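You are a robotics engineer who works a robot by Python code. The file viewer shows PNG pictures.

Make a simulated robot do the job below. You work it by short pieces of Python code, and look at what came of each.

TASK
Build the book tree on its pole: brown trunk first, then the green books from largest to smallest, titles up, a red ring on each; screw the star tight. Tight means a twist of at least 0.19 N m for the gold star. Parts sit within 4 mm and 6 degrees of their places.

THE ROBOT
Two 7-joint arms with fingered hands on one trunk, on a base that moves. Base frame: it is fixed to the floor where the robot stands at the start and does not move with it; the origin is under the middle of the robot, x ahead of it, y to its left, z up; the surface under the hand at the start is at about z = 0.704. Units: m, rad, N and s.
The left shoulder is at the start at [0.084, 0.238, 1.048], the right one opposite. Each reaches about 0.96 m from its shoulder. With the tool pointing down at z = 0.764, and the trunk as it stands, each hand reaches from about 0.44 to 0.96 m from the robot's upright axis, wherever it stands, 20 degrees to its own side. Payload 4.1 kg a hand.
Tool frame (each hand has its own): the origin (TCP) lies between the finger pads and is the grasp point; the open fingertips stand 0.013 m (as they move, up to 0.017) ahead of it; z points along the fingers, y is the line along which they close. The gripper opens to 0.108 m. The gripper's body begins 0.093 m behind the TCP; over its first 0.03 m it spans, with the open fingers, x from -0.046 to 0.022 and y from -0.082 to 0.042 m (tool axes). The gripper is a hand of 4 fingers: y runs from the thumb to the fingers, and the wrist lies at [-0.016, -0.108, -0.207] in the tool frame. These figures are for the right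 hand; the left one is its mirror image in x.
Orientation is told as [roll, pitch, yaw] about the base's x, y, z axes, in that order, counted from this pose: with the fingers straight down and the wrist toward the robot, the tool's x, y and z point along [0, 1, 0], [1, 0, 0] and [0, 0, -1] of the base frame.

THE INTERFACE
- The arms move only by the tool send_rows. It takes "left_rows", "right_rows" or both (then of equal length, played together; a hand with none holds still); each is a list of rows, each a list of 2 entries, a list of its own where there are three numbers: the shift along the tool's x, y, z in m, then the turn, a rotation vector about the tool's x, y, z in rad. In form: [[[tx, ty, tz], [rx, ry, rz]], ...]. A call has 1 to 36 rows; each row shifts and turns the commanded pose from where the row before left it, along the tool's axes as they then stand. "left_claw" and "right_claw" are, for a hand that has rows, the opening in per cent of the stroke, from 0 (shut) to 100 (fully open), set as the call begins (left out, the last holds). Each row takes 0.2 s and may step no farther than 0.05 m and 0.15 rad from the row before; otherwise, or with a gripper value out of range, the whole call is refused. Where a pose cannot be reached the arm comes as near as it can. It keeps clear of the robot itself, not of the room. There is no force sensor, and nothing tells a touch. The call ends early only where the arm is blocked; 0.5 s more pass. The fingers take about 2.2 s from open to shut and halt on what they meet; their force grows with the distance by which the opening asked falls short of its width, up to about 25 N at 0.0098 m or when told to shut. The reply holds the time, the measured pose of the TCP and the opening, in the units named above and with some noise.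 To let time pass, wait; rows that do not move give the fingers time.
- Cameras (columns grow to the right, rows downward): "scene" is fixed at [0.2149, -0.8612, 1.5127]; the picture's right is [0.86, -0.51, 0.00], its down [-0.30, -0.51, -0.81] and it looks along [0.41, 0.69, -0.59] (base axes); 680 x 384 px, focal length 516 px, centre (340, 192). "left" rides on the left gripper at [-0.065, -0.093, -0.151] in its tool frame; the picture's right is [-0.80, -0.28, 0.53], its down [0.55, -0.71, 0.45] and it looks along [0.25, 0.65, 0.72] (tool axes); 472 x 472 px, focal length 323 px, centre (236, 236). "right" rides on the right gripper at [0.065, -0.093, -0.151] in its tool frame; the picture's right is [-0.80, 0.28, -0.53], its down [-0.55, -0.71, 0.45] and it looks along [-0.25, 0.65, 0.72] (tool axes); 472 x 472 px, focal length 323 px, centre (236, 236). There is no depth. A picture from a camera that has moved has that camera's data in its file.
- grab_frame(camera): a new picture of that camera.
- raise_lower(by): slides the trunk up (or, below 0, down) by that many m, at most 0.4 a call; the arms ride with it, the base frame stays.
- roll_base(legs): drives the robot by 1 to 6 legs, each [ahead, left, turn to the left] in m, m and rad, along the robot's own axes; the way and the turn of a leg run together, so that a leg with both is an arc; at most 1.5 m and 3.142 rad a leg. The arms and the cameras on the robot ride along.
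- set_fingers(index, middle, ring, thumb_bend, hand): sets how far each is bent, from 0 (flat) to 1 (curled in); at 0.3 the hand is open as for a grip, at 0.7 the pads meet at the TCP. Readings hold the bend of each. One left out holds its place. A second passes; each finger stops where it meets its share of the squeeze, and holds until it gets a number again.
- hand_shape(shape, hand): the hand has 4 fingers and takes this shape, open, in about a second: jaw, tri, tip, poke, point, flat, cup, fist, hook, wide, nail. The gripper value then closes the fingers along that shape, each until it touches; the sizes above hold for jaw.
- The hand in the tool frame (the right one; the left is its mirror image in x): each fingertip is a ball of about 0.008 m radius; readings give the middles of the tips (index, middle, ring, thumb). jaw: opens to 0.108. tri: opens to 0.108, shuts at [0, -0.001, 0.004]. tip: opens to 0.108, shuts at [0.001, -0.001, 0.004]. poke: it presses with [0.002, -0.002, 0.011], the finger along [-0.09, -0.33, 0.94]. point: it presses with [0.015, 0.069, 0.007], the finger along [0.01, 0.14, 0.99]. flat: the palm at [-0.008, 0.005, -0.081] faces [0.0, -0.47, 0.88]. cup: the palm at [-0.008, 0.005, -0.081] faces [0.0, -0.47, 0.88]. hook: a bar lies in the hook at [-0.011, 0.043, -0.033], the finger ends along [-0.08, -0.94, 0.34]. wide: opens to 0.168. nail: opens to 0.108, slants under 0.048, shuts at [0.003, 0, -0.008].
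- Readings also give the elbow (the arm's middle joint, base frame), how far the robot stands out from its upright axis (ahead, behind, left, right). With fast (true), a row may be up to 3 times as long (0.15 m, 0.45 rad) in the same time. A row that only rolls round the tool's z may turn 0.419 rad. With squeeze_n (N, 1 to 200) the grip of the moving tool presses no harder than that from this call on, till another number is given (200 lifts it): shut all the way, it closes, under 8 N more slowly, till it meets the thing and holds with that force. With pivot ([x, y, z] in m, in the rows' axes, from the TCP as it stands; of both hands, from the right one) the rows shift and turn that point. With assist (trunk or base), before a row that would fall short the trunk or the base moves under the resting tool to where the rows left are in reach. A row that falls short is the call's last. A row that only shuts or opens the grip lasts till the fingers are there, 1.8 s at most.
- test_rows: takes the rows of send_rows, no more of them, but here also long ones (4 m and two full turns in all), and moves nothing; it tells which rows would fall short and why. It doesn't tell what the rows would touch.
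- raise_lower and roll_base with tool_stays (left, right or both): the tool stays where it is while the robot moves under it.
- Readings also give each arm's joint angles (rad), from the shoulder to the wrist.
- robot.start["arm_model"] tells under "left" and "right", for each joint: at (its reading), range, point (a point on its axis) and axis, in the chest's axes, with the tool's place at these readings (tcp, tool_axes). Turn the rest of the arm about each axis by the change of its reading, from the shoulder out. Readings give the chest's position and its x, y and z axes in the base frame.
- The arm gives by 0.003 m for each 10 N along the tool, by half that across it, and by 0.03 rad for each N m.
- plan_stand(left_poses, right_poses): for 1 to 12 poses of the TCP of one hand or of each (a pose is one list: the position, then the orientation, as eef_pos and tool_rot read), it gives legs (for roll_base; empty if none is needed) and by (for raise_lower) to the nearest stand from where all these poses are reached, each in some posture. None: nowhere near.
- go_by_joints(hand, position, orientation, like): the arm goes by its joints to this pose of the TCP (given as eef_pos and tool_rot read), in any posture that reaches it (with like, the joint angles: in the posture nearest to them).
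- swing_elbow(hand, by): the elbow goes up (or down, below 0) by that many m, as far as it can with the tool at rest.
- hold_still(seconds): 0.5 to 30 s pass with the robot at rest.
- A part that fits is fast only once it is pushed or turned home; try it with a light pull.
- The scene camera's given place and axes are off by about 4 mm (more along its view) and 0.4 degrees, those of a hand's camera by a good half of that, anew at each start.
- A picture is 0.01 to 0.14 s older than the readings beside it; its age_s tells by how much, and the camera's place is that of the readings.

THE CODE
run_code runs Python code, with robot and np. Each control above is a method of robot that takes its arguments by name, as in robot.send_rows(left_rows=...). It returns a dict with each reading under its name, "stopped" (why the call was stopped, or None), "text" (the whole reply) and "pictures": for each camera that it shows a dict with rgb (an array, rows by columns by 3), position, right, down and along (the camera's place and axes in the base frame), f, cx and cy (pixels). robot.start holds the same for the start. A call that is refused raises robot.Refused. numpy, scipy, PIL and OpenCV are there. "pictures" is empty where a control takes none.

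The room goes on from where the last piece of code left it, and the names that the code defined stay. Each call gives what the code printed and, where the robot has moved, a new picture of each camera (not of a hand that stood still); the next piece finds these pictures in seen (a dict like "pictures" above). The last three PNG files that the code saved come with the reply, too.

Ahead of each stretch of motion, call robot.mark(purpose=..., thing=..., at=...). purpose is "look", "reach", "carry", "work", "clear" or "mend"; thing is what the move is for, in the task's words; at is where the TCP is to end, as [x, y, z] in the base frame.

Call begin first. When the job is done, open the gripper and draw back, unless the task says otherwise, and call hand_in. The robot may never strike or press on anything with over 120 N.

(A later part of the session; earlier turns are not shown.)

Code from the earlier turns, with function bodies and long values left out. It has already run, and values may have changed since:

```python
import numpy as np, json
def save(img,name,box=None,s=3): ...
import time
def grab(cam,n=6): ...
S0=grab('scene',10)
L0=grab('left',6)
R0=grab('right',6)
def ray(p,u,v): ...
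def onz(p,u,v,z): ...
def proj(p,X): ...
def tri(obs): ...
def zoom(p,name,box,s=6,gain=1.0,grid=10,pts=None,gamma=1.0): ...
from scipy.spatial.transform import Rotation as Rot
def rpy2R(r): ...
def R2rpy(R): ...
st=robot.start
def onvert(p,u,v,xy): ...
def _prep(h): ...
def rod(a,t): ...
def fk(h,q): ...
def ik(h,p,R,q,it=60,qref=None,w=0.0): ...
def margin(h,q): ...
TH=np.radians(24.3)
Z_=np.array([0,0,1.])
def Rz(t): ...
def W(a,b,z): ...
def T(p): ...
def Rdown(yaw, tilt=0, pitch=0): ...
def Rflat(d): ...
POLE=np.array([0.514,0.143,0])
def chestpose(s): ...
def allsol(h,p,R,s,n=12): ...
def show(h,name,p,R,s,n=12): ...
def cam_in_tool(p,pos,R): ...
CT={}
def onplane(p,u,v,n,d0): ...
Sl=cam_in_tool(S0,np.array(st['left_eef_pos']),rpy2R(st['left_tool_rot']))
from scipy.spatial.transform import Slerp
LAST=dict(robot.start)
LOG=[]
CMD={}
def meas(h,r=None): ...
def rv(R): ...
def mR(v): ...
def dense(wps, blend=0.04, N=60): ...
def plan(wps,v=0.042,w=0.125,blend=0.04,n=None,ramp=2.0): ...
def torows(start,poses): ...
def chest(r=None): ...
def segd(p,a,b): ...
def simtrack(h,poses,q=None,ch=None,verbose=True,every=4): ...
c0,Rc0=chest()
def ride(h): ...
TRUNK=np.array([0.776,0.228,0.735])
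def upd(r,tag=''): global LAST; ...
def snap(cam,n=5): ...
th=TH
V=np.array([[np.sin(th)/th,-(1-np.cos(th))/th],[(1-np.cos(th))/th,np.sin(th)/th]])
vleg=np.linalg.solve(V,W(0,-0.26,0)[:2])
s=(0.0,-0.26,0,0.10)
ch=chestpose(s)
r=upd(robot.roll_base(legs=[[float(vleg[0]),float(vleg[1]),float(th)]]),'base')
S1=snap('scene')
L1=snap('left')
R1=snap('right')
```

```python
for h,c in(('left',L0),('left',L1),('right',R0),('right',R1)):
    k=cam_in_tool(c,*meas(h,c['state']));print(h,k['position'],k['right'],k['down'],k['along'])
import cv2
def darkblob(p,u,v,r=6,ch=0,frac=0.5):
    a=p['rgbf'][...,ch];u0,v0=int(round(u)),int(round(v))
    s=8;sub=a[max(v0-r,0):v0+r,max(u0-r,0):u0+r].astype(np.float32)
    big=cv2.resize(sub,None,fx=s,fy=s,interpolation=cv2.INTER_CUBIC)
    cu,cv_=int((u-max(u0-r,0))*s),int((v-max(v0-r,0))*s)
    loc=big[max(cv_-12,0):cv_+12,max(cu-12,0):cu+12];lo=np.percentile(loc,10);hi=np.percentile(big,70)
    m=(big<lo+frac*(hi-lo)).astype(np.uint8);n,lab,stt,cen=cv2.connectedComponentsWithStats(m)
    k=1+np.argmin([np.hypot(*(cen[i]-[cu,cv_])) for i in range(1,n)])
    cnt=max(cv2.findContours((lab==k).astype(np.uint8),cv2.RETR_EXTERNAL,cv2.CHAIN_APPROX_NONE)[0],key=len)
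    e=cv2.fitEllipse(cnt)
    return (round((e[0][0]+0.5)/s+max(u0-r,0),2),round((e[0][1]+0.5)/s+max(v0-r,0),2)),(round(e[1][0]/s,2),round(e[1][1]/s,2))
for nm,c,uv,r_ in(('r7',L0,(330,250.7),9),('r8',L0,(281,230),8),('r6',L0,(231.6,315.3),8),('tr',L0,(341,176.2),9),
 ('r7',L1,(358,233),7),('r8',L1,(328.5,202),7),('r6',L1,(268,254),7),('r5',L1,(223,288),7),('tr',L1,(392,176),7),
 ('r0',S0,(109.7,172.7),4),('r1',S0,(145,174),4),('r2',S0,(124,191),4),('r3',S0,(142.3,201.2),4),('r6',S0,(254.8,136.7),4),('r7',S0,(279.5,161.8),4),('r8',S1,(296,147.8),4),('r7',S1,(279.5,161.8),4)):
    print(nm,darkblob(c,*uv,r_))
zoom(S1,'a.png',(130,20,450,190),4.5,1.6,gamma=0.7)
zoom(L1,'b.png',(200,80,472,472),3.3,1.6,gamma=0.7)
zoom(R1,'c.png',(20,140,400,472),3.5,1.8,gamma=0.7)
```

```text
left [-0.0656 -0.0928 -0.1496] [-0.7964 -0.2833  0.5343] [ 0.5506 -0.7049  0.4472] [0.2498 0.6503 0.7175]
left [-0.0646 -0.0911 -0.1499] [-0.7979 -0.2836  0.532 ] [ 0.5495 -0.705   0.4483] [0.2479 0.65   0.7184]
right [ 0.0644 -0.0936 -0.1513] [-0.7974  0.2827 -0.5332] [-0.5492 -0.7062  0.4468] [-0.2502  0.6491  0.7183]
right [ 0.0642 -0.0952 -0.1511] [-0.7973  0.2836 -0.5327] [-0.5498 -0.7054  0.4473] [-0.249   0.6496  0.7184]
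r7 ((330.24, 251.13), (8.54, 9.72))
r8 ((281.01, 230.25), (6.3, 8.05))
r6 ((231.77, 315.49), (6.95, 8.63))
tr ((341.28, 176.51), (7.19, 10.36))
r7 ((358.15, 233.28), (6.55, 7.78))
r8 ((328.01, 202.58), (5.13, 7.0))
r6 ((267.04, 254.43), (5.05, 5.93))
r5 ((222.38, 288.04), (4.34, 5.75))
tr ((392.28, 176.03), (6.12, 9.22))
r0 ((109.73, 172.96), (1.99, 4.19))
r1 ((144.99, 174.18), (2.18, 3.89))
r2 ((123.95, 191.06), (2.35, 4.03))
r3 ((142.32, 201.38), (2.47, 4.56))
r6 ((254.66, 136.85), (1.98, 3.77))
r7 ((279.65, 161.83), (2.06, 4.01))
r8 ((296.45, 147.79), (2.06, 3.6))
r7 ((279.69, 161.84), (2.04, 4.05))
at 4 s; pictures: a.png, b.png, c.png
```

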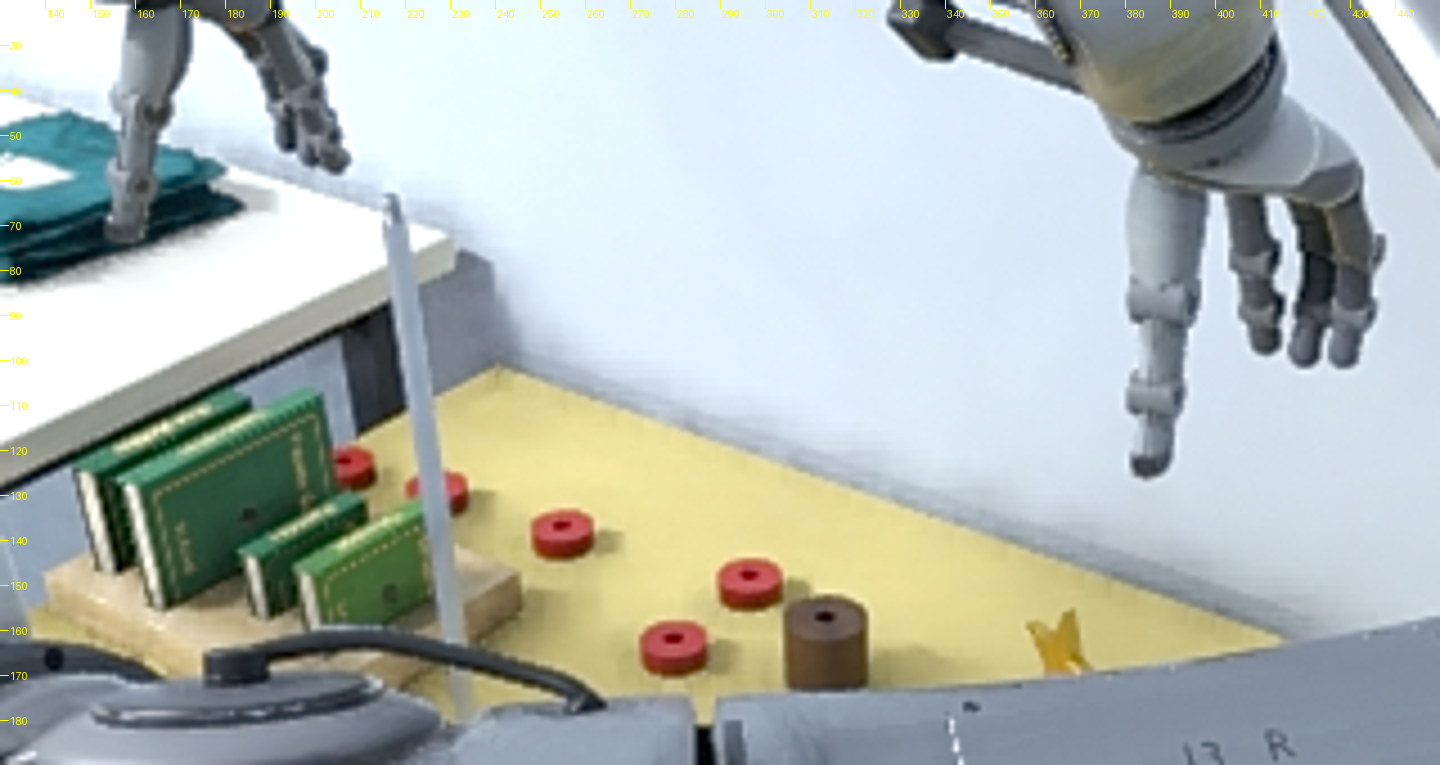

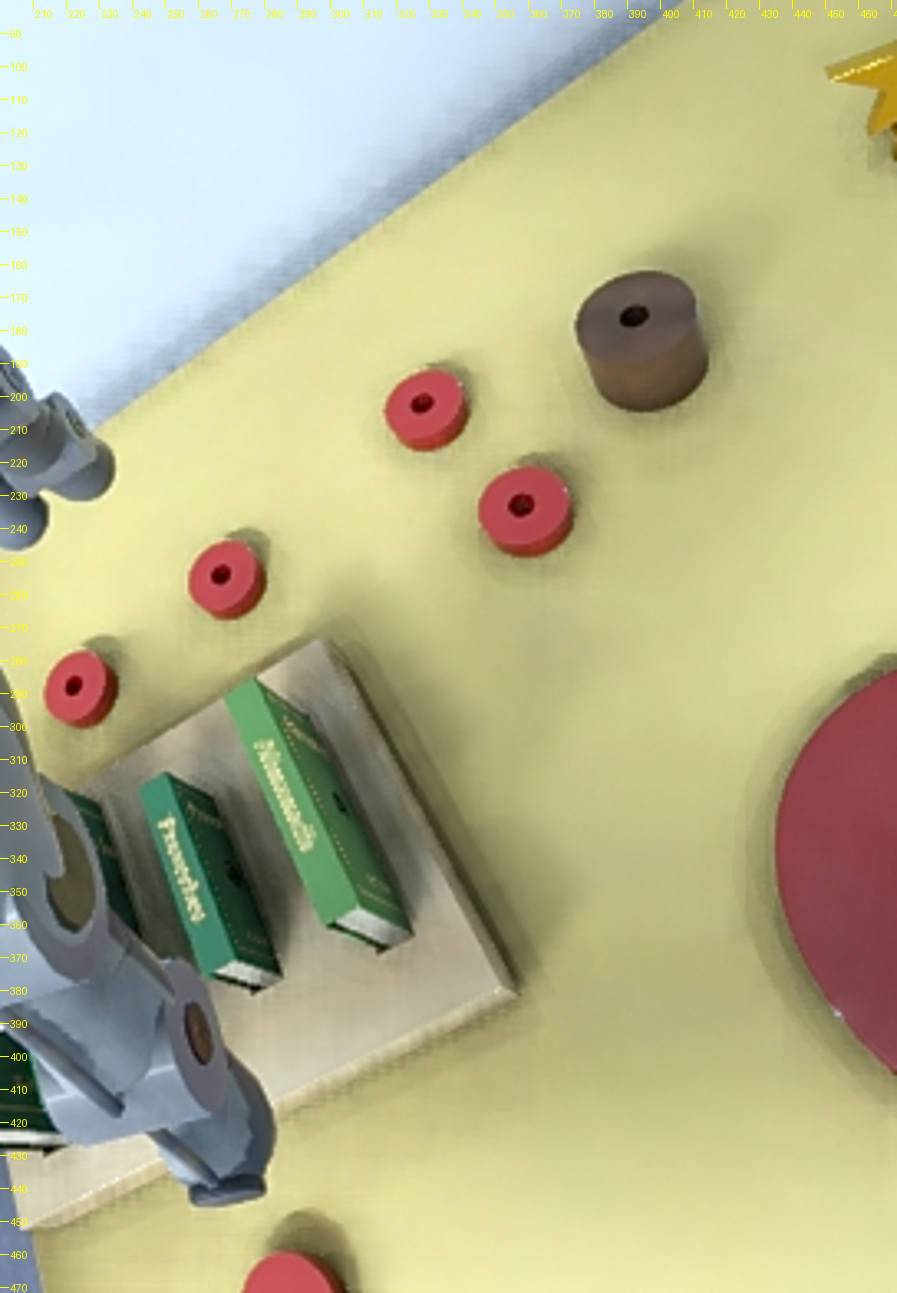

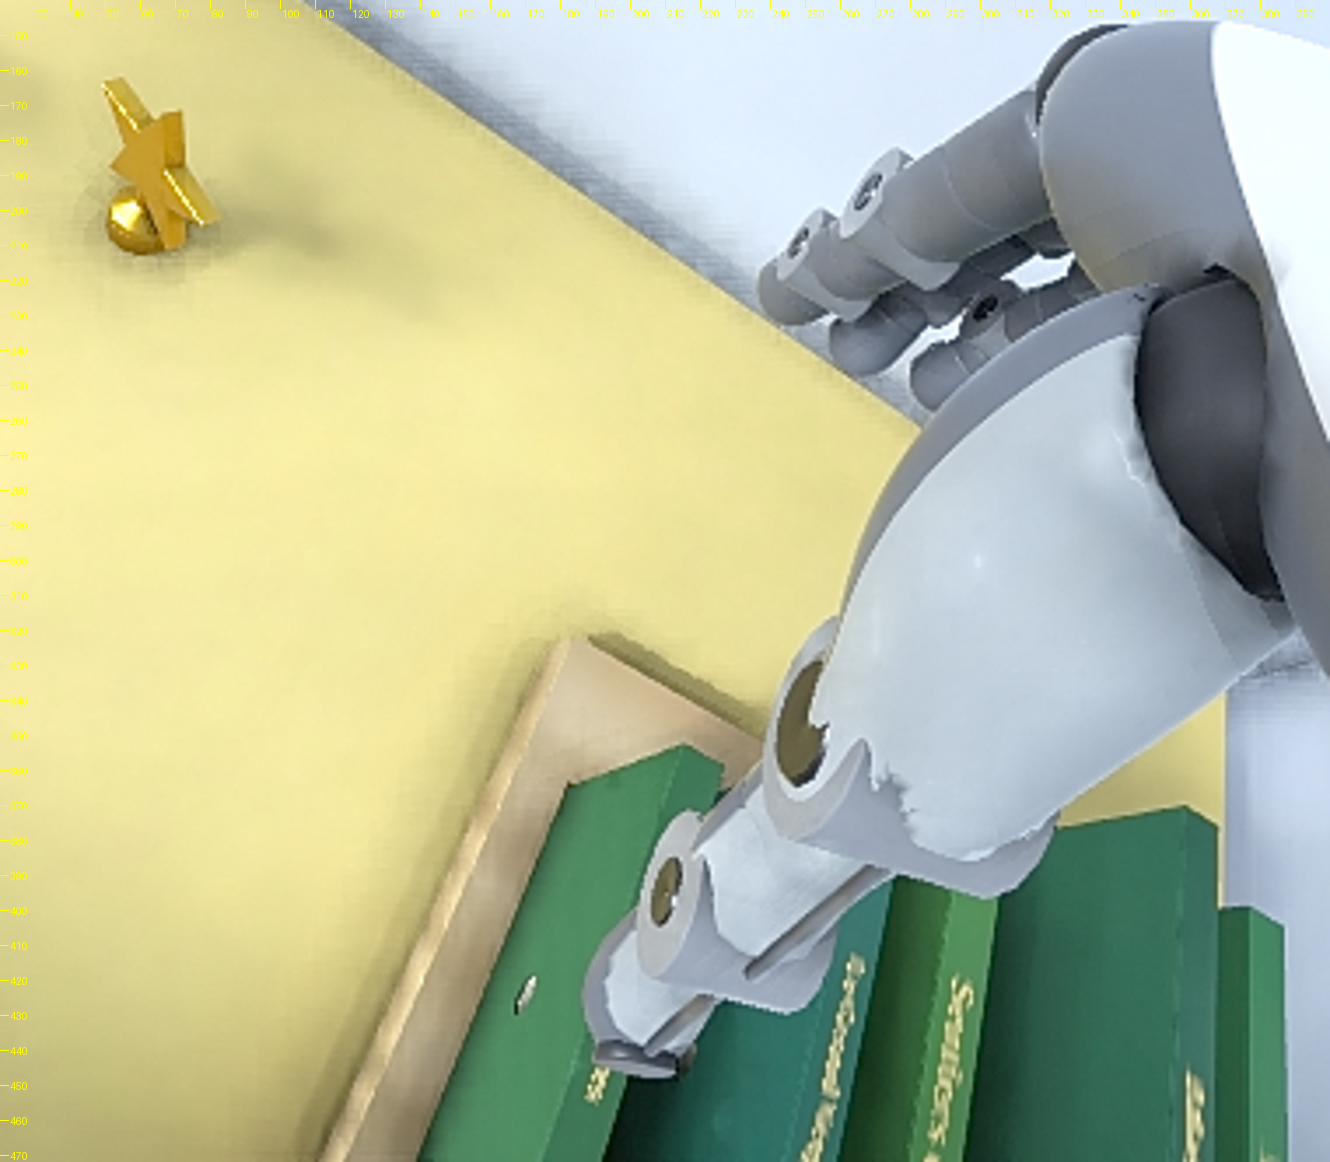

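```python
from scipy.optimize import least_squares
VIEWS={'S':S0,'L0':L0,'L1':L1,'R0':R0,'R1':R1}
OBS=[]  # (view, point name, u, v, sigma)
def ob(view,name,u,v,s=0.4): OBS.append((view,name,u,v,s))
for v_,n_,uv in(('L0','r7',(330.24,251.13)),('L0','r8',(281.01,230.25)),('L0','r6',(231.77,315.49)),('L0','tr',(341.28,176.51)),
 ('L1','r7',(358.15,233.28)),('L1','r8',(328.01,202.58)),('L1','r6',(267.04,254.43)),('L1','r5',(222.38,288.04)),('L1','tr',(392.28,176.03)),
 ('S','r0',(109.73,172.96)),('S','r1',(144.99,174.18)),('S','r2',(123.95,191.06)),('S','r3',(142.32,201.38)),('S','r6',(254.66,136.85)),('S','r7',(279.67,161.83)),('S','r8',(296.45,147.79)),('S','r4',(206.3,122.4))):
    ob(v_,n_,*uv,0.3)
ob('S','tr',*darkblob(S1,313.2,157,4)[0],0.3)
# corners
ob('S','lrack_f',245.7,146.7,0.8);ob('L0','lrack_f',279,325.5,0.8);ob('L1','lrack_f',298,274,0.8)
ob('S','L1nl',195.2,146,0.7);ob('L0','L1nl',337.5,453,0.7);ob('L1','L1nl',298,360.5,0.7)
ob('S','L2nl',183,142.2,0.7);ob('L1','L2nl',261.5,375.5,0.7)
ob('S','L2fr',211.3,131,0.7);ob('L1','L2fr',250.5,314,0.7)
ob('L0','L1fr',262.3,349,0.7);ob('L1','L1fr',276.5,285,0.7)
ob('L0','L1fl',253,361.5,0.7);ob('L1','L1fl',268,290.5,0.7)
ob('S','R1fl',451.6,213,0.6);ob('R1','R1fl',215.5,352.6,0.6)
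ob('S','R1fr',460,216.6,0.6);ob('R1','R1fr',226.5,358.3,0.6)
ob('S','R4fl',556.8,204.6,0.6);ob('R1','R4fl',358.6,370,0.6)
ob('S','R4fr',567,208.6,0.6);ob('R1','R4fr',367.7,376.3,0.6)
ob('S','R5fl',585.6,227.8,0.6);ob('R1','R5fl',377,398.6,0.6)
ob('S','R5fr',597.6,232,0.6);ob('R1','R5fr',386.6,404.5,0.6)
ob('R0','R1hole',234.2,274.5,0.6);ob('R1','R1hole',170,424.2,0.6)
ob('R0','R1bf',216.5,234.2,0.7);ob('R1','R1bf',182,364.3,0.7)
ob('R0','R1bn',222,345,0.7);ob('S','R1bn',407.9,300,0.7)
ob('R0','R4bn',324.2,380.7,0.7);ob('S','R4bn',487.3,362,0.7)
ob('S','startop',368,155.4,0.8);ob('L0','startop',387.5,52,0.8);ob('R1','startop',69,171.8,0.8)
KNOWN=[] # (view, world point, u, v, sigma)
def tipsw(h,state):
    p,R=meas(h,state);return p+np.array(state[h+'_fingertips'])@R.T
t1=tipsw('right',S1['state']);t0=tipsw('right',S0['state']);l1=tipsw('left',S1['state']);l0=tipsw('left',S0['state'])
for X,uv in((t1[0],(411.3,95)),(t1[1],(419.8,97.8)),(t1[2],(428.7,97.8)),(t1[3],(385.5,120.5)),(l1[0],(204.5,54.8)),(l1[3],(158,70)),(l0[0],(240,84.8)),(l0[3],(191,92)),(t0[0],(367,169.5)),(t0[1],(372.5,175)),(t0[2],(379,177.5))):
    KNOWN.append(('S',X,*uv,0.9))
for v_,X,uv in(('L0',l0[0],(224.7,221.7)),('L0',l0[1],(204.5,236.5)),('R0',t0[0],(246,223)),('R0',t0[1],(266.7,237.3))):
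    KNOWN.append((v_,X,*uv,2.0))
CAL={'scene':np.zeros(6),'left':np.zeros(6),'right':np.zeros(6)};PT={};VN={}
def corr(p,x=None,n=None):
    x=CAL[p['cam']] if x is None else x
    if n is not None:x=x+n
    M=np.stack([p['right'],p['down'],p['along']],1);U,_,Vt=np.linalg.svd(M);M=U@Vt;M2=M@mR(x[3:])
    q=dict(p);q['position']=p['position']+M@x[:3];q['right'],q['down'],q['along']=M2.T;return q
EXTRA=[]
def BA(verbose=True,vs=(0.0004,0.001)):
    names=sorted({o[1] for o in OBS});hv=[v for v in VIEWS if v!='S']
    for n in names:
        if n not in PT:
            oo=[(corr(VIEWS[o[0]]),o[2],o[3]) for o in OBS if o[1]==n]
            PT[n]=tri(oo)[0] if len(oo)>1 else onz(*oo[0],0.715)
    x0=np.r_[CAL['scene'],CAL['left'],CAL['right'],np.concatenate([VN.get(v,np.zeros(6)) for v in hv]),np.concatenate([PT[n] for n in names])]
    def unpack(x):
        cal={'scene':x[:6],'left':x[6:12],'right':x[12:18]};vn={v:x[18+6*i:24+6*i] for i,v in enumerate(hv)};o=18+6*len(hv)
        return cal,vn,{n:x[o+3*i:o+3*i+3] for i,n in enumerate(names)}
    def f(x):
        cal,vn,pt=unpack(x);cams={v:corr(VIEWS[v],cal[VIEWS[v]['cam']],vn.get(v)) for v in VIEWS};res=[]
        for v,n,u,w,s in OBS:res+=list((proj(cams[v],pt[n])-[u,w])/s)
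        for v,X,u,w,s in KNOWN:res+=list((proj(cams[v],X)-[u,w])/s)
        res+=list(cal['scene']/[.003,.003,.006,.005,.005,.005])
        for h in('left','right'):res+=list(cal[h]/[.0015,.0015,.003,.003,.003,.003])
        for v in hv:res+=list(vn[v]/([vs[0]]*3+[vs[1]]*3))
        rz=np.array([pt[n][2] for n in names if n[0]=='r' and len(n)==2]);res+=list((rz-rz.mean())/0.0003)
        for g in EXTRA:res+=list(g(pt,cams))
        return np.array(res)
    so=least_squares(f,x0,loss='soft_l1',f_scale=1.5,x_scale=0.001)
    cal,vn,pt=unpack(so.x);CAL.update(cal);VN.update(vn);PT.update(pt)
    J=so.jac;C=np.linalg.pinv(J.T@J);sd=unpack(np.sqrt(np.diag(C)))
    r=f(so.x)
    if verbose:
        print('cost',so.cost.round(1),'n',len(r)-len(so.x))
        for k in CAL:print(k,(CAL[k]*1000).round(1),'+-',(sd[0][k]*1000).round(1))
        for i,o in enumerate(OBS+KNOWN):
            if np.hypot(*r[2*i:2*i+2])>2.2:print('  big',o[0],o[1],(r[2*i:2*i+2]*o[4]).round(1))
    return sd[2]
sd=BA()
for n in sorted(PT):print(n,PT[n],T(PT[n]),(sd[n]*1000).round(1))
```

```text
cost 7.5 n 68
scene [ 0.1 -0.7 -0.9  1.2 -3.7 -4.5] +- [2.1 2.1 2.8 2.  1.9 2.1]
left [ 0.5  0.9  1.5 -2.8  2.1  0.8] +- [1.  1.  1.9 2.7 2.6 2.4]
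right [-0.8 -0.1  0.8  0.1  0.1 -0.2] +- [1.  1.  2.  2.5 2.5 2.4]
L1fl [0.5883 0.4187 0.7933] [0.7085 0.1395 0.7933] [ 8.8 10.7 22.5]
L1fr [0.5917 0.4005 0.8016] [0.7041 0.1216 0.8016] [ 7.5  7.9 18.1]
L1nl [0.4882 0.3731 0.7925] [0.5985 0.1391 0.7925] [1.3 1.7 3.1]
L2fr [0.5608 0.4566 0.7773] [0.6991 0.1854 0.7773] [1.9 3.3 4. ]
L2nl [0.4721 0.4339 0.778 ] [0.6088 0.2012 0.778 ] [1.5 3.  3.9]
R1bf [ 0.8467 -0.2449  0.7412] [ 0.6709 -0.5716  0.7412] [3.5 1.9 5.5]
R1bn [ 0.692  -0.3217  0.7319] [ 0.4983 -0.5779  0.7319] [1.6 1.4 2.3]
R1fl [ 0.8501 -0.2478  0.8399] [ 0.6728 -0.5757  0.8399] [1.7 1.2 2.2]
R1fr [ 0.859  -0.2644  0.8382] [ 0.6741 -0.5945  0.8382] [1.7 1.3 2.2]
R1hole [ 0.7694 -0.2823  0.7812] [ 0.5851 -0.5739  0.7812] [2.4 1.8 4.1]
R4bn [ 0.7248 -0.5112  0.734 ] [ 0.4503 -0.7642  0.734 ] [1.7 1.7 2.3]
R4fl [ 0.9724 -0.3963  0.9128] [ 0.7231 -0.7613  0.9128] [2.1 1.5 1.9]
R4fr [ 0.9801 -0.4141  0.9121] [ 0.7229 -0.7808  0.9121] [2.2 1.5 1.9]
R5fl [ 0.9864 -0.4576  0.8934] [ 0.7108 -0.823   0.8934] [2.3 1.6 2. ]
R5fr [ 0.9954 -0.4768  0.8933] [ 0.711  -0.8442  0.8933] [2.3 1.6 2. ]
lrack_f [0.636  0.396  0.7317] [0.7426 0.0992 0.7317] [2.1 2.2 4. ]
r0 [0.2686 0.4794 0.7171] [0.4421 0.3264 0.7171] [1.4 3.3 1.8]
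r1 [0.351  0.4241 0.7171] [0.4945 0.2421 0.7171] [1.4 3.  1.8]
r2 [0.2841 0.3717 0.7171] [0.4118 0.2218 0.7171] [1.4 3.  1.8]
r3 [0.3148 0.3015 0.7171] [0.411  0.1452 0.7171] [1.3 2.8 1.8]
r4 [0.5937 0.6264 0.7171] [0.7989 0.3266 0.7171] [1.7 3.1 1.8]
r5 [0.638  0.5587 0.7171] [0.8114 0.2467 0.7171] [1.5 2.3 1.8]
r6 [0.692  0.4622 0.7171] [0.8209 0.1365 0.7171] [1.4 1.8 1.8]
r7 [0.6973 0.2937 0.7172] [ 0.7564 -0.0192  0.7172] [1.2 1.3 1.8]
r8 [0.7734 0.3389 0.7171] [ 0.8443 -0.0094  0.7171] [1.4 1.4 1.8]
startop [0.8589 0.0875 0.7999] [ 0.8188 -0.2737  0.7999] [1.8 1.5 2.1]
tr [0.7705 0.2257 0.7465] [ 0.7951 -0.1114  0.7465] [1.3 1.3 1.7]
at 4 s; pictures: none, as the robot has not moved
```

```python
from scipy.ndimage import map_coordinates, gaussian_filter
from scipy.spatial import ConvexHull
def C(p,name=None):
    if name is None:
        for k,v in VIEWS.items():
            if v is p:name=k
    return corr(p,None,VN.get(name))
def circ(c,r,n=90,ax=None):
    t=np.linspace(0,2*np.pi,n,endpoint=False)
    if ax is None: return np.array(c)+r*np.stack([np.cos(t),np.sin(t),0*t],1)
    e1=np.cross(ax,[0.3,0.5,0.1]);e1/=np.linalg.norm(e1);e2=np.cross(ax,e1);return np.array(c)+r*(np.outer(np.cos(t),e1)+np.outer(np.sin(t),e2))
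def samp(a,uv): return map_coordinates(a,[uv[...,1]-0.5,uv[...,0]-0.5],order=1,mode='nearest')
def edge_along(a,p,nrm,w=3,sign=0):
    t=np.linspace(-w,w,int(8*w)+1);v=samp(a,p+t[:,None]*nrm);g=np.gradient(gaussian_filter(v,2.0))
    g=np.abs(g) if sign==0 else sign*g
    k=np.argmax(g)
    if k<2 or k>len(t)-3:return None,0
    ww=np.clip(g-0.5*g[k],0,None)*(np.abs(t-t[k])<1.3);return p+nrm*(ww@t/ww.sum()),g[k]*4
def cyl_sil(cam,xy,z0,z1,r,n=120):
    uv=proj(cam,np.vstack([circ([*xy,z0],r,n),circ([*xy,z1],r,n)]));h=ConvexHull(uv);return uv[h.vertices],h.equations
def sil_edges(cam,a,xy,z0,z1,r,w=2.5,thr=4,keep=None,sign=0):
    poly,_=cyl_sil(cam,xy,z0,z1,r);pp=np.vstack([poly,poly[:1]]);s=np.r_[0,np.cumsum(np.linalg.norm(np.diff(pp,axis=0),axis=1))]
    u=np.arange(0,s[-1],1.5);f=lambda u:np.stack([np.interp(u%s[-1],s,pp[:,0]),np.interp(u%s[-1],s,pp[:,1])],1)
    P_=f(u);tg=f(u+.7)-f(u-.7);N=np.stack([tg[:,1],-tg[:,0]],1);N/=np.linalg.norm(N,axis=1)[:,None];out=[]
    for p,n in zip(P_,N):
        if p[0]<3 or p[1]<3 or p[0]>a.shape[1]-3 or p[1]>a.shape[0]-3 or (keep and not keep(p)):continue
        e,g=edge_along(a,p,n,w,sign)
        if e is not None and g>thr:out.append(e)
    return np.array(out)
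def sil_res(cam,E,xy,z0,z1,r):
    _,eq=cyl_sil(cam,xy,z0,z1,r);return (E@eq[:,:2].T+eq[:,2]).max(1)
def fitcyl(views,x0,free=(0,1,2,3,4),keeps=None,ch=1,w=2.5,sign=1):
    x=np.array(x0,float);free=list(free)
    for it in range(3):
        Es=[sil_edges(c,c['rgbf'][...,ch],x[:2],x[2],x[3],x[4],w=w if it<2 else 2,keep=keeps[i] if keeps else None,sign=sign) for i,c in enumerate(views)]
        def f(y):
            xx=x.copy();xx[free]=y;return np.concatenate([sil_res(c,E,xx[:2],xx[2],xx[3],xx[4]) for c,E in zip(views,Es) if len(E)])
        so=least_squares(f,x[free],loss='cauchy',f_scale=0.4,x_scale=0.001,diff_step=1e-5);x[free]=so.x
    return x,np.median(np.abs(so.fun)).round(2),Es
for n in('r7','r8','r6'):
    x,e,Es=fitcyl([C(L0),C(L1),C(S1)],[*PT[n][:2],0.702,0.717,0.022]);print(n,x,e,x[3]-x[2])
x,e,Es=fitcyl([C(L0),C(L1),C(S1)],[*PT['tr'][:2],0.702,0.7465,0.028],keeps=[None,None,lambda p:p[1]<170]);print('trunk',x,e,x[3]-x[2])
x,e,Es=fitcyl([C(L1),C(S0)],[0.511,0.141,0.702,0.715,0.09],w=5);print('base',x,e)
zoom(S0,'a.png',(190,180,290,250),10,1.6,gamma=0.7,pts=np.vstack([proj(C(S0),circ([*x[:2],x[3]],x[4])),proj(C(S0),[[*x[:2],x[3]]])]))
pb=onz(C(S0),238.3,211.3,x[3]);print(pb,onvert(C(S0),217,63,x[:2]),onvert(C(S0),217.6,70.5,x[:2]))
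for c,uv,sz in((C(L0),'r7',9.72),(C(L0),'r6',8.63),(C(L1),'r7',7.78)):
    print('hole',sz*((PT[uv]-c['position'])@c['along'])/c['f'])
```

```text
r7 [0.6973 0.2935 0.7014 0.7171 0.0218] 0.1 0.015759587255889107
r8 [0.7734 0.3387 0.7013 0.7172 0.0217] 0.11 0.01587305962782659
r6 [0.692  0.4618 0.7015 0.7173 0.0217] 0.13 0.01575862191424704
trunk [0.7704 0.2256 0.7014 0.7467 0.0267] 0.09 0.04527931292752807
base [0.5116 0.1396 0.6948 0.7072 0.0904] 0.12
[0.5149 0.1512 0.7072] [0.5121 0.1394 1.1038] [0.5111 0.1397 1.0876]
hole 0.013100029802599257
hole 0.012657120525909086
hole 0.012826557468753223
at 4 s; pictures: a.png
```

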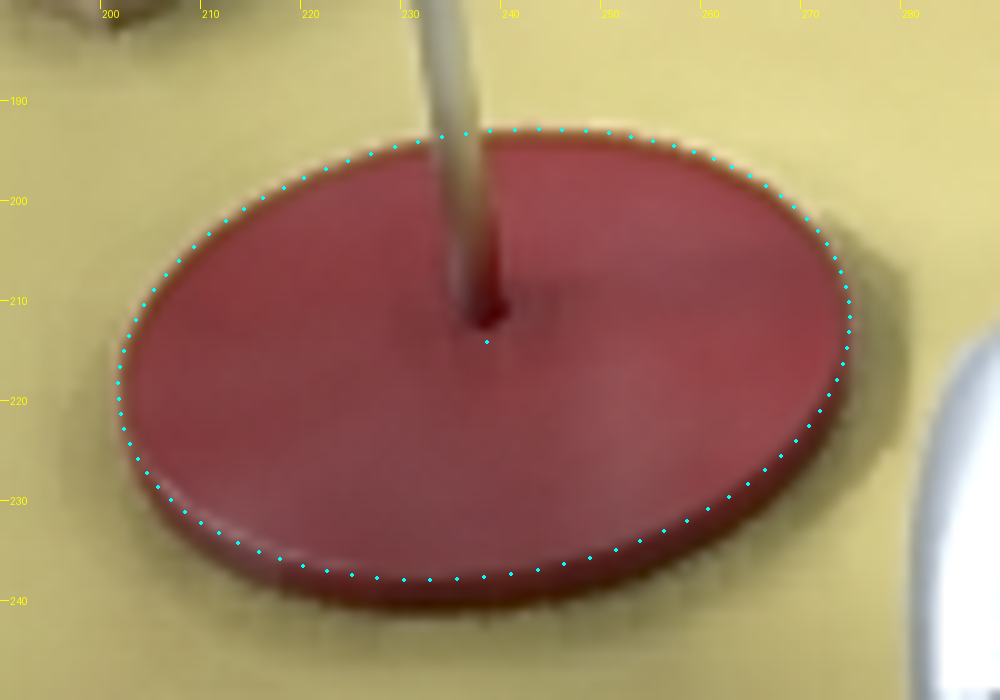

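```python
x,e,Es=fitcyl([C(L1),C(S0)],[0.511,0.138,0.7014,0.714,0.09],free=(0,1,3,4),w=5);print('base',x,e)
TRUNK=np.array([0.7704,0.2256,0.7467])
robot.mark(purpose='reach',thing='brown trunk',at=[0.7704,0.2256,0.735])
r=upd(robot.hand_shape(shape='tip',hand='left'),'shape');print(r['text'])
L2=snap('left');S2=snap('scene')
zoom(S2,'a.png',(110,0,240,100),9,1.6,gamma=0.7)
```

```text
base [0.5093 0.1306 0.7014 0.7149 0.0892] 0.11
time_s: 5.0
left_eef_pos: [0.4764, 0.2997, 1.0597]
left_tool_rot: [-0.002, 0.003, 0.426]
left_finger_gap: 0.1001
left_shape: tip
left_bend: [0.31, 0.92, 0.92, 0.31]
left_fingertips: [[-0.0011, 0.0613, 0.0034], [0.0107, -0.0038, -0.0493], [0.0266, -0.0082, -0.0544], [0.0064, -0.0613, 0.0012]]
left_joint angles: [0.677, 1.22, -0.216, 2.339, 1.133, -1.714, 0.97]
left_elbow: [0.1086, 0.387, 1.0766]
right_eef_pos: [0.7429, -0.1788, 1.084]
right_tool_rot: [0.001, 0.001, 0.425]
right_finger_gap: 0.1077
right_shape: jaw
right_bend: [0.3, 0.3, 0.3, 0.3]
right_fingertips: [[0.0092, 0.0612, 0.0039], [-0.0104, 0.0614, 0.0043], [-0.0287, 0.0624, -0.0006], [-0.0072, -0.0609, 0.0012]]
right_joint angles: [1.251, 1.11, -0.667, 1.885, -1.965, 1.649, -2.225]
right_elbow: [0.6465, -0.5518, 1.173]
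trunk travel left (down, up): [-0.65, 0.29]
robot x, y, heading: [0.1095, -0.2408, 0.426]
stands out: [0.686, 0.289, 0.655, 0.586]
chest position: [0.1106, -0.2382, 1.1472]
chest axes: [[0.9111, 0.4121, -0.0038], [-0.4121, 0.9111, -0.0004], [0.0033, 0.002, 1.0]]
at 6 s; pictures: scene, left, a.png
```

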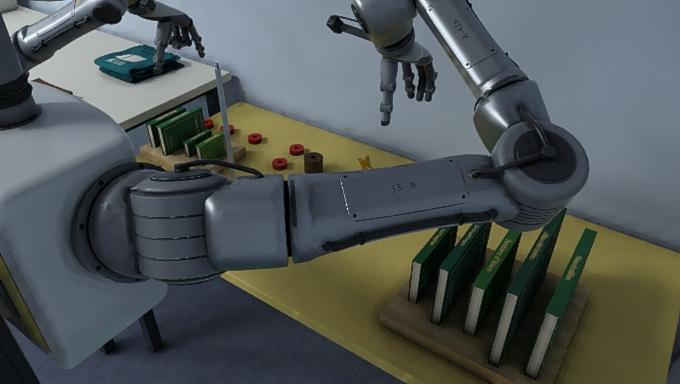

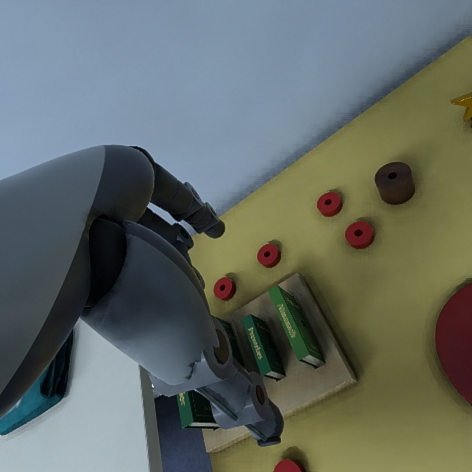

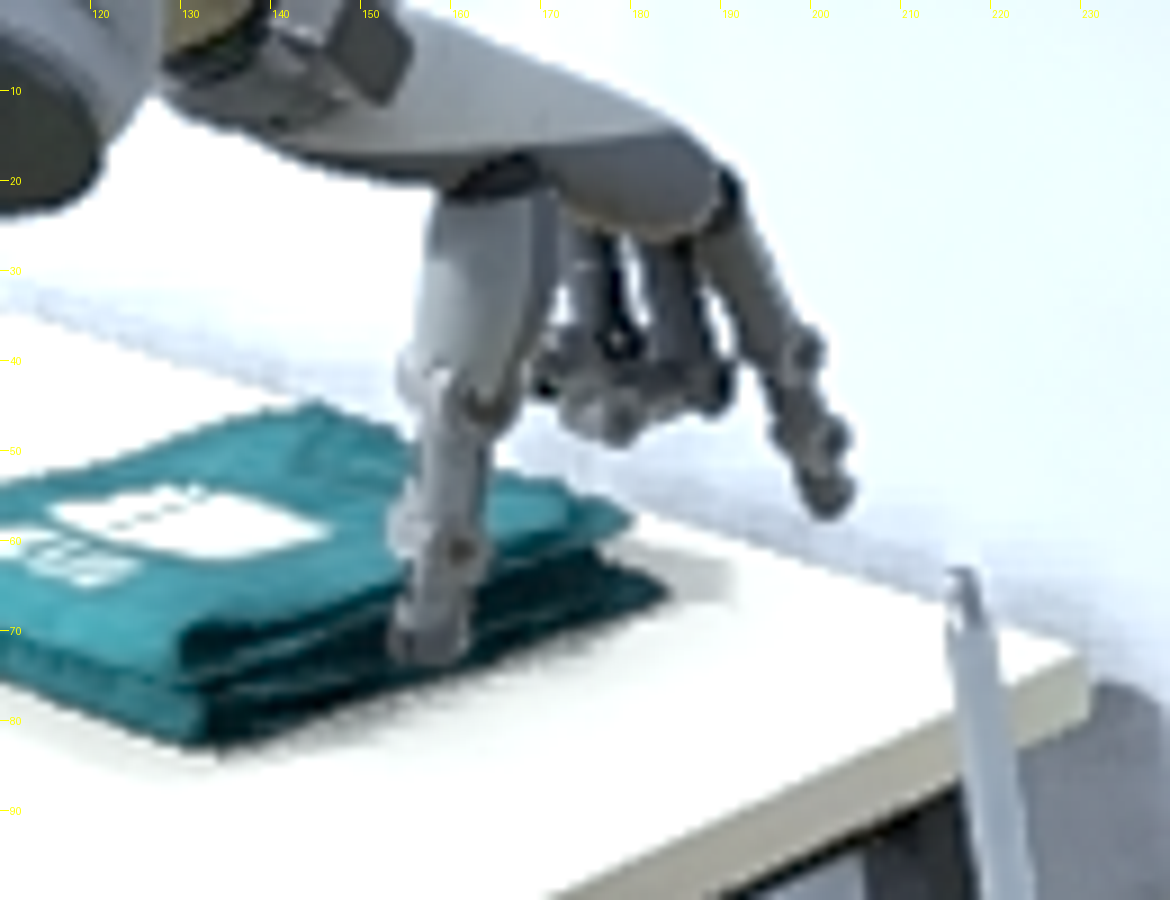

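```python
print(L1['position'],L2['position'],L1['along'],L2['along'])
def tst(h,rows):
    r=robot.test_rows(**{h+'_rows':rows});return r
def tips_of(r,h):
    k=[k for k in r if 'fingertips at the last' in k and h in k];return np.array(r[k[0]]) if k else None
for h in('left','right'):
    r=tst(h,[[[0,0,0],[0,0,0]]]);print(tips_of(r,h)-tipsw(h,LAST))
r=tst('left',[[[0,1.0,0],[0,0,0]]]);print(r['text'])
```

```text
[0.4213 0.2029 1.2088] [0.4189 0.2032 1.21  ] [ 0.4878  0.4928 -0.7206] [ 0.4872  0.493  -0.7208]
[[-0.0017 -0.     -0.0001]
 [-0.0006 -0.002   0.001 ]
 [-0.      0.0003  0.0049]
 [-0.0009 -0.0002 -0.0017]]
[[-0.0009 -0.0008 -0.    ]
 [-0.0011 -0.      0.0004]
 [-0.0016  0.0002 -0.0005]
 [-0.0014 -0.0005 -0.0009]]
left hand would fall short: row 1 (row 1: the arm is stretched; short by 0.648 m and 0.0 rad; no clear posture reaches the last pose from here; with assist the robot looks for a place from which the rows are in reach)
left fingertips at the last pose, as now bent (base frame): [[1.442, 0.737, 1.054], [1.379, 0.719, 1.108], [1.369, 0.733, 1.117], [1.328, 0.693, 1.055]]
at 8 s; pictures: scene
```

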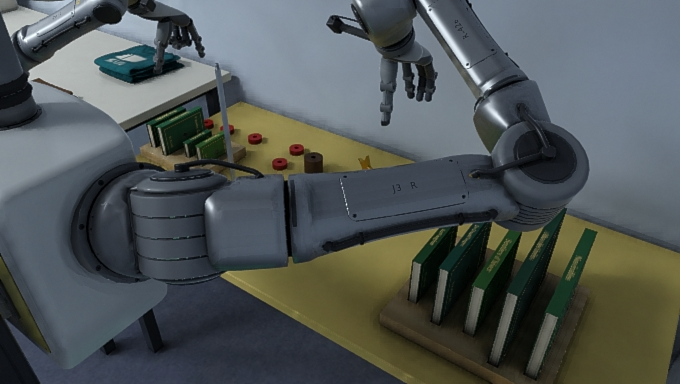

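```python
def cmdpose(h):
    E=[]
    for ax in(0,1):
        d=np.zeros(3);d[ax]=1.4
        a=tips_of(tst(h,[[list(d),[0,0,0]]]),h);b=tips_of(tst(h,[[list(-d),[0,0,0]]]),h);E.append(((a-b).mean(0)/2.8,(a+b).mean(0)/2))
    M=np.stack([E[0][0],E[1][0],np.cross(E[0][0],E[1][0])],1);U,_,Vt=np.linalg.svd(M);R=U@Vt
    # half turn about z and x takes the tips' own offsets out
    m0=(E[0][1]+E[1][1])/2
    mz=tips_of(tst(h,[[[0,0,0],[0,0,np.pi/2]],[[0,0,0],[0,0,np.pi/2]]]),h).mean(0)
    mx=tips_of(tst(h,[[[0,0,0],[np.pi/2,0,0]],[[0,0,0],[np.pi/2,0,0]]]),h).mean(0)
    a=R.T@(m0+mz)/2;b=R.T@(m0+mx)/2
    return R@np.array([a[0],(a[1]+b[1])/2,b[2]]),R
t=time.time()
for h in('left','left','right'):
    CMD[h]=cmdpose(h);print(h,CMD[h][0],R2rpy(CMD[h][1]),time.time()-t)
print(darkblob(L2,358,233,7),darkblob(L2,392,176,7))
for i in range(2):
    p=robot.grab_frame(camera='left')['pictures']['left'];print(p['position'],p['along'])
```

```text
left [0.4755 0.2988 1.0588] [-0.001   0.0019  0.4255] 10.275446891784668
left [0.4755 0.2988 1.0588] [-0.001   0.0019  0.4255] 18.76276445388794
right [ 0.7419 -0.1792  1.0841] [-0.0001  0.0015  0.4254] 26.293662548065186
((358.51, 232.98), (6.61, 8.0)) ((392.63, 175.77), (6.24, 9.13))
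[0.419  0.2032 1.21  ] [ 0.4872  0.4929 -0.7209]
[0.419  0.2031 1.21  ] [ 0.4872  0.4929 -0.7209]
at 11 s; pictures: scene
```

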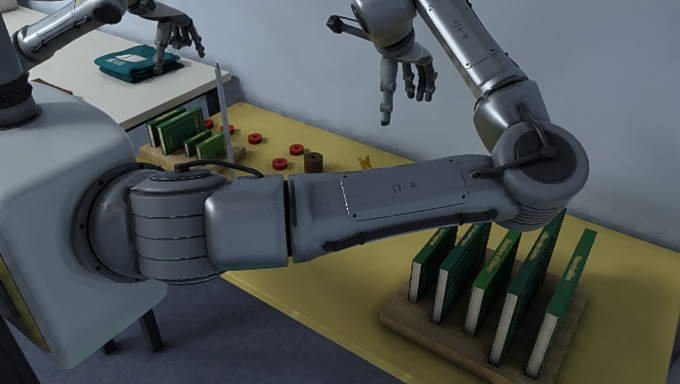

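```python
MOUNT={}
for h,sx in(('left',-1),('right',1)):
    M=np.array([[-0.7972,0.2834*sx,-0.533*sx],[-0.5497*sx,-0.7054,0.4473],[-0.2492*sx,0.6497,0.7182]]).T;U,_,Vt=np.linalg.svd(M);MOUNT[h]=(np.array([0.0647*sx,-0.0932,-0.1506]),U@Vt)
def pose_from_cam(p,h):
    M=np.stack([p['right'],p['down'],p['along']],1);U,_,Vt=np.linalg.svd(M);R=U@Vt@MOUNT[h][1].T;return p['position']-R@MOUNT[h][0],R
def avgpose(ps,ws,wr=None):
    ws=np.array(ws,float);ws/=ws.sum();wr=ws if wr is None else np.array(wr)/np.sum(wr)
    return sum(w*p[0] for w,p in zip(ws,ps)),Rot.from_matrix([p[1] for p in ps]).mean(wr).as_matrix()
def setcam(q,pose):
    h=q['cam'];q['pose']=pose;q['position']=pose[0]+pose[1]@MOUNT[h][0];q['right'],q['down'],q['along']=(pose[1]@MOUNT[h][1]).T
def hsnap(h,n=4,wc=1.5):
    q=snap(h,n);a=pose_from_cam(q,h);b=meas(h);c=CMD[h];q['raw']=(a,b,c)
    print(h,'cam-cmd',((a[0]-c[0])*1000).round(1),(rv(a[1]@c[1].T)*1000).round(1),'eef-cmd',((b[0]-c[0])*1000).round(1),(rv(b[1]@c[1].T)*1000).round(1))
    setcam(q,avgpose([a,b,c],[1,1,wc],[1,1,wc/3]));return q
for q in(L1,L2,R1):
    h=q['cam'];a=pose_from_cam(q,h);b=meas(h,q['state']);c=CMD[h];q['raw']=(a,b,c)
    print(h,'cam-cmd',((a[0]-c[0])*1000).round(1),(rv(a[1]@c[1].T)*1000).round(1),'eef-cmd',((b[0]-c[0])*1000).round(1),(rv(b[1]@c[1].T)*1000).round(1))
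    setcam(q,avgpose([a,b,c],[1,1,1.5],[1,1,.5]))
for q in(L0,R0):
    h=q['cam'];setcam(q,avgpose([pose_from_cam(q,h),meas(h,q['state'])],[1,1]))
POLE=np.array([0.510,0.134,0])
def handpts(h,p,R):
    sx=1 if h=='right' else -1
    pts=[((0.065*sx,-0.093,-0.151),0.03),((-0.016*sx,-0.108,-0.207),0.085),((-0.013*sx,-0.05,-0.135),0.045),((-0.013*sx,0,-0.10),0.038),((0,-0.045,-0.05),0.016),((0,0.045,-0.04),0.012),((0,-0.04,0),0.012),((0,0.04,0),0.01)]
    return [(p+R@np.array(a),r) for a,r in pts]
def poleclear(h,poses):
    best=(9,)
    for i,(p,R) in enumerate(poses):
        for j,(x,r) in enumerate(handpts(h,p,R)):
            d=segd(x,POLE+0.7*Z_,POLE+1.105*Z_)-r-0.005
            if d<best[0]:best=(round(d,3),i,j)
    return best
def prep(h,wps,sim=True,test=True,**kw):
    poses=plan([CMD[h]]+wps,**kw);rows=torows(CMD[h],poses)
    if sim:
        q,w,m=simtrack(h,poses,verbose=(sim=='v'));print('n',len(rows),'q',q.round(2),'arm-pole %.2f margin %.2f'%(w,m),'hand-pole',poleclear(h,poses))
    if test: print(tst(h,rows)['text'].split('\n')[0])
    return poses,rows
def go(h,pr,claw=None,tag='',**kw):
    poses,rows=pr;a={h+'_rows':rows}
    if claw is not None:a[h+'_claw']=float(claw)
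    r=upd(robot.send_rows(**a,**kw),tag);CMD[h]=poses[-1];m=meas(h)
    extra=[l for l in r['text'].split('\n') if not any(l.startswith(k) for k in('time_s','left_','right_','trunk travel','robot x','stands out','chest'))]
    print('t',r['time_s'],'err',((m[0]-CMD[h][0])*1000).round(1),(rv(m[1]@CMD[h][1].T)*1000).round(0),'gap',r[h+'_finger_gap'],'q',r[h+'_joint angles'],'elb',T(r[h+'_elbow']).round(2),'chest z',r['chest position'][2],extra)
    return r
TILT=-0.56
Rg=Rdown(-0.3,TILT)
def pinch_tcp(X,R,off=(0.0005,0,0.006)): return np.array(X)-R@np.array(off)
gp=pinch_tcp(TRUNK-0.013*Z_,Rg)
hov=gp-0.04*Rg[:,2]+0.04*Z_
pr=prep('left',[(W(0.71,0.03,0.96),Rdown(-0.15,TILT/2)),(hov,Rg)],sim='v',blend=0.08)
```

```text
left cam-cmd [ 3.8  1.  -1. ] [-1.6  0.2  0. ] eef-cmd [ 1.7  0.2 -0.2] [-0.5  1.   0.5]
left cam-cmd [1.2 1.3 0.1] [-1.9  0.4  0.8] eef-cmd [0.9 0.9 0.9] [-1.4  0.6  0.5]
right cam-cmd [ 1.1 -0.4  1.1] [ 0.5  2.1 -0.2] eef-cmd [2.8 0.8 0.6] [ 0.4  1.8 -0.4]
0 tcp [0.57 0.07 1.05] [ 0.7   1.21 -0.26  2.3   1.13 -1.67  0.96] e0.000 elb [0.26 0.31 1.08] wr [0.46 0.09 1.26] pole 0.21
4 tcp [0.68 0.03 0.97] [ 0.75  1.   -0.42  1.89  1.09 -1.36  0.73] e0.000 elb [0.31 0.26 1.03] wr [0.59 0.11 1.17] pole 0.16
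8 tcp [ 0.77 -0.04  0.87] [ 0.82  0.73 -0.52  1.46  1.18 -1.11  0.46] e0.000 elb [0.36 0.18 0.98] wr [0.69 0.09 1.05] pole 0.17
11 tcp [ 0.8  -0.09  0.81] [ 0.9   0.56 -0.53  1.11  1.31 -1.01  0.2 ] e0.000 elb [0.4  0.12 0.98] wr [0.74 0.06 0.98] pole 0.15
n 12 q [ 0.9   0.56 -0.53  1.11  1.31 -1.01  0.2 ] arm-pole 0.15 margin 0.22 hand-pole (np.float64(0.09), 3, 0)
every row is in reach
at 13 s; pictures: scene
```

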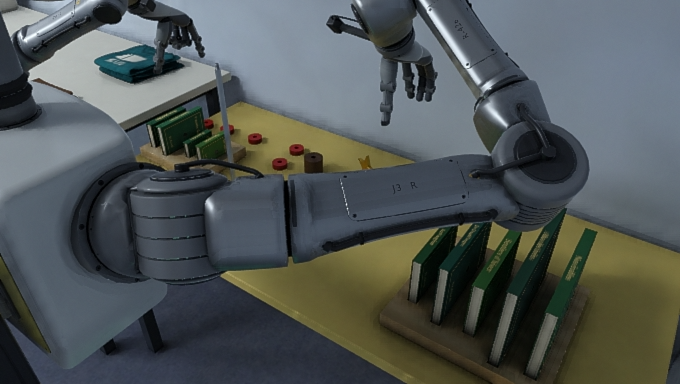

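```python
def mark(purpose,thing,at): robot.mark(purpose=purpose,thing=thing,at=[round(float(x),4) for x in at])
mark('reach','brown trunk',gp)
r=go('left',pr,claw=76,tag='hover trunk');print(r['left_fingertips'])
L3=hsnap('left');S3=snap('scene')
zoom(L3,'a.png',(136,100,472,436),3,1.5,gamma=0.8,grid=20,pts=proj(C(L3),np.vstack([circ(TRUNK,0.0267,40),tipsw('left',LAST)])))
```

```text
t 16.7 err [-0.3  1.3 -0.6] [4. 3. 1.] gap 0.0814 q [0.873, 0.538, -0.464, 1.136, 1.248, -1.058, 0.204] elb [0.39 0.11 0.96] chest z 1.1473 ["left joints allow a turn about the tool's z of: [0.524, -1.571]"]
[[0.0004, 0.0486, 0.0041], [0.0103, -0.0041, -0.0508], [0.0277, -0.0076, -0.0588], [0.0059, -0.0488, 0.0026]]
left cam-cmd [-0.3  2.5 -0.8] [4.2 4.1 0.5] eef-cmd [-0.3  1.3 -0.6] [3.6 3.5 0.9]
at 17 s; pictures: scene, left, a.png
```

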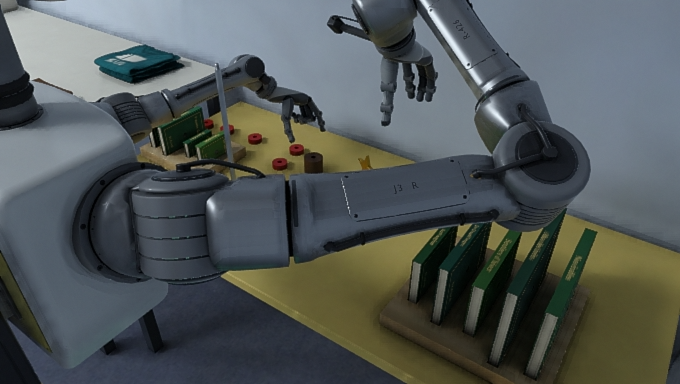

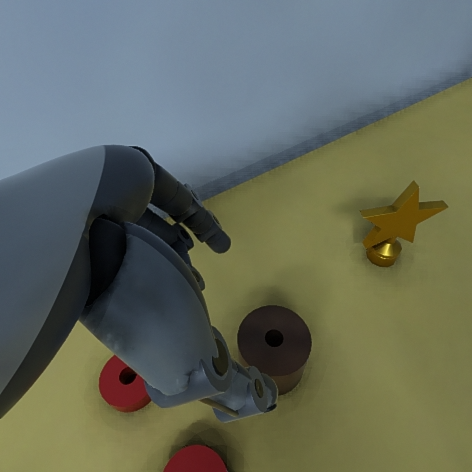

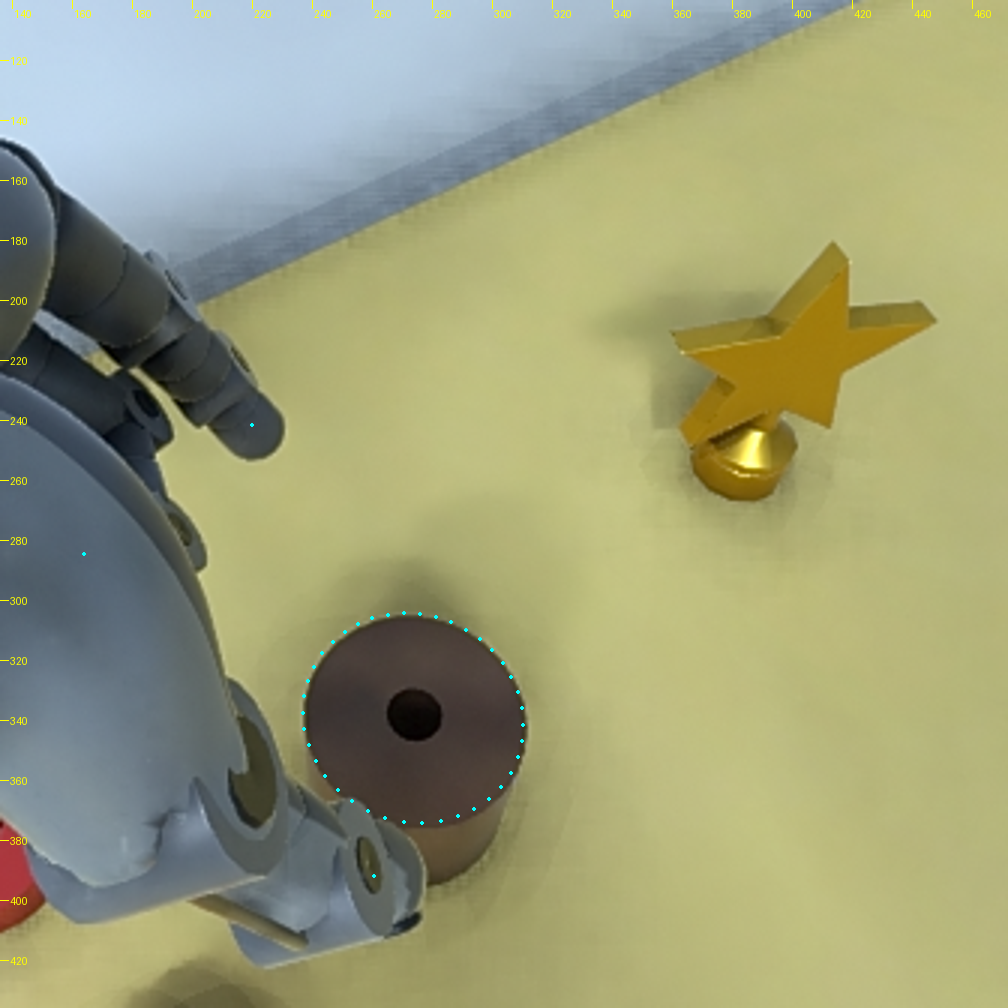

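```python
def hsnap(h,n=4,wc=0.7):
    q=snap(h,n);a=pose_from_cam(q,h);b=meas(h);c=CMD[h];q['raw']=(a,b,c)
    print(h,'cam-cmd',((a[0]-c[0])*1000).round(1),(rv(a[1]@c[1].T)*1000).round(1),'eef-cmd',((b[0]-c[0])*1000).round(1),(rv(b[1]@c[1].T)*1000).round(1))
    setcam(q,avgpose([a,b,c],[1,1,wc],[1,1,1e-6]));return q
for q in(L1,L2,R1,L3): setcam(q,avgpose(q['raw'],[1,1,0.7],[1,1,1e-6]))
VIEWS['L3']=L3
ob('L3','tr',*darkblob(L3,274,338,16)[0],0.3)
for n_,a,b in(('st_r',(422,52.3),(448.5,207)),('st_lr',(415.7,86.5),(413,243)),('st_l',(369.5,90.7),(363,217.5))):
    ob('L0',n_,*a,0.6);ob('L3',n_,*b,0.6)
KNOWN[:]=KNOWN[:11]
for v_,q,i,uv,sg in(('L0',L0,0,(224.7,221.7),2),('R0',R0,0,(246,223),2),('R0',R0,1,(266.7,237.3),2),('L3',L3,0,(220.5,242.6),1.5)):
    KNOWN.append((v_,q['pose'][0]+q['pose'][1]@np.array(q['state'][q['cam']+'_fingertips'][i]),*uv,sg))
sd=BA(vs=(0.0006,0.0008));print(PT['tr'],sd['tr'],PT['r7'])
TRUNK=PT['tr'].copy()
gp=pinch_tcp(TRUNK-0.013*Z_,Rg,(0.002,0,0.005))
pr=prep('left',[(gp,Rg)],v=0.025)
r=go('left',pr,tag='at trunk')
ZERO=[[0,0,0],[0,0,0]]
def grip(h,claw,n=1,**kw): return go(h,([CMD[h]]*n,[ZERO]*n),claw=claw,tag='grip',**kw)
r=grip('left',0,squeeze_n=12);print(r['left_fingertips'])
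L4=hsnap('left');S4=snap('scene')
zoom(L4,'a.png',(136,180,372,416),4,1.8,gamma=0.7,grid=20,pts=proj(C(L4),np.vstack([circ(TRUNK,0.0267,40),tipsw('left',LAST)])))
```

```text
cost 6.4 n 73
scene [ 0.2 -0.8 -1.1  1.  -3.8 -4.6] +- [2.1 2.  2.7 1.9 1.9 2.1]
left [ 0.9  0.3  2.  -2.2  2.3  0.6] +- [1.  0.9 1.6 2.3 2.3 2.3]
right [-0.4  0.1  0.4 -0.2  0.2 -0.3] +- [1.  1.  2.  2.5 2.5 2.4]
[0.7701 0.2251 0.7468] [0.001  0.0008 0.0014] [0.697  0.2931 0.7174]
n 5 q [ 0.84  0.45 -0.49  1.01  1.24 -0.95  0.11] arm-pole 0.13 margin 0.85 hand-pole (np.float64(0.154), 4, 1)
every row is in reach
t 18.2 err [ 4.2  3.9 22.1] [ 0. 49. -7.] gap 0.0846 q [0.894, 0.45, -0.496, 0.965, 1.25, -1.014, 0.119] elb [0.4  0.08 0.96] chest z 1.1476 ["left joints allow a turn about the tool's z of: [0.349, -1.571]"]
t 23.7 err [-1.4  4.4 21. ] [ 0. 64. -0.] gap 0.0288 q [0.89, 0.452, -0.499, 0.97, 1.243, -1.023, 0.138] elb [0.4  0.08 0.95] chest z 1.1467 ["left joints allow a turn about the tool's z of: [0.349, -1.571]"]
[[-0.0045, -0.0146, -0.0029], [0.0102, -0.0019, -0.0643], [0.0273, -0.004, -0.0711], [0.0053, -0.0491, 0.003]]
left cam-cmd [-0.8  3.9 19.8] [-1.9 63.7 -1.4] eef-cmd [-1.4  4.4 21. ] [ 0.1 63.5 -0.4]
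at 25 s; pictures: scene, left, a.png
```

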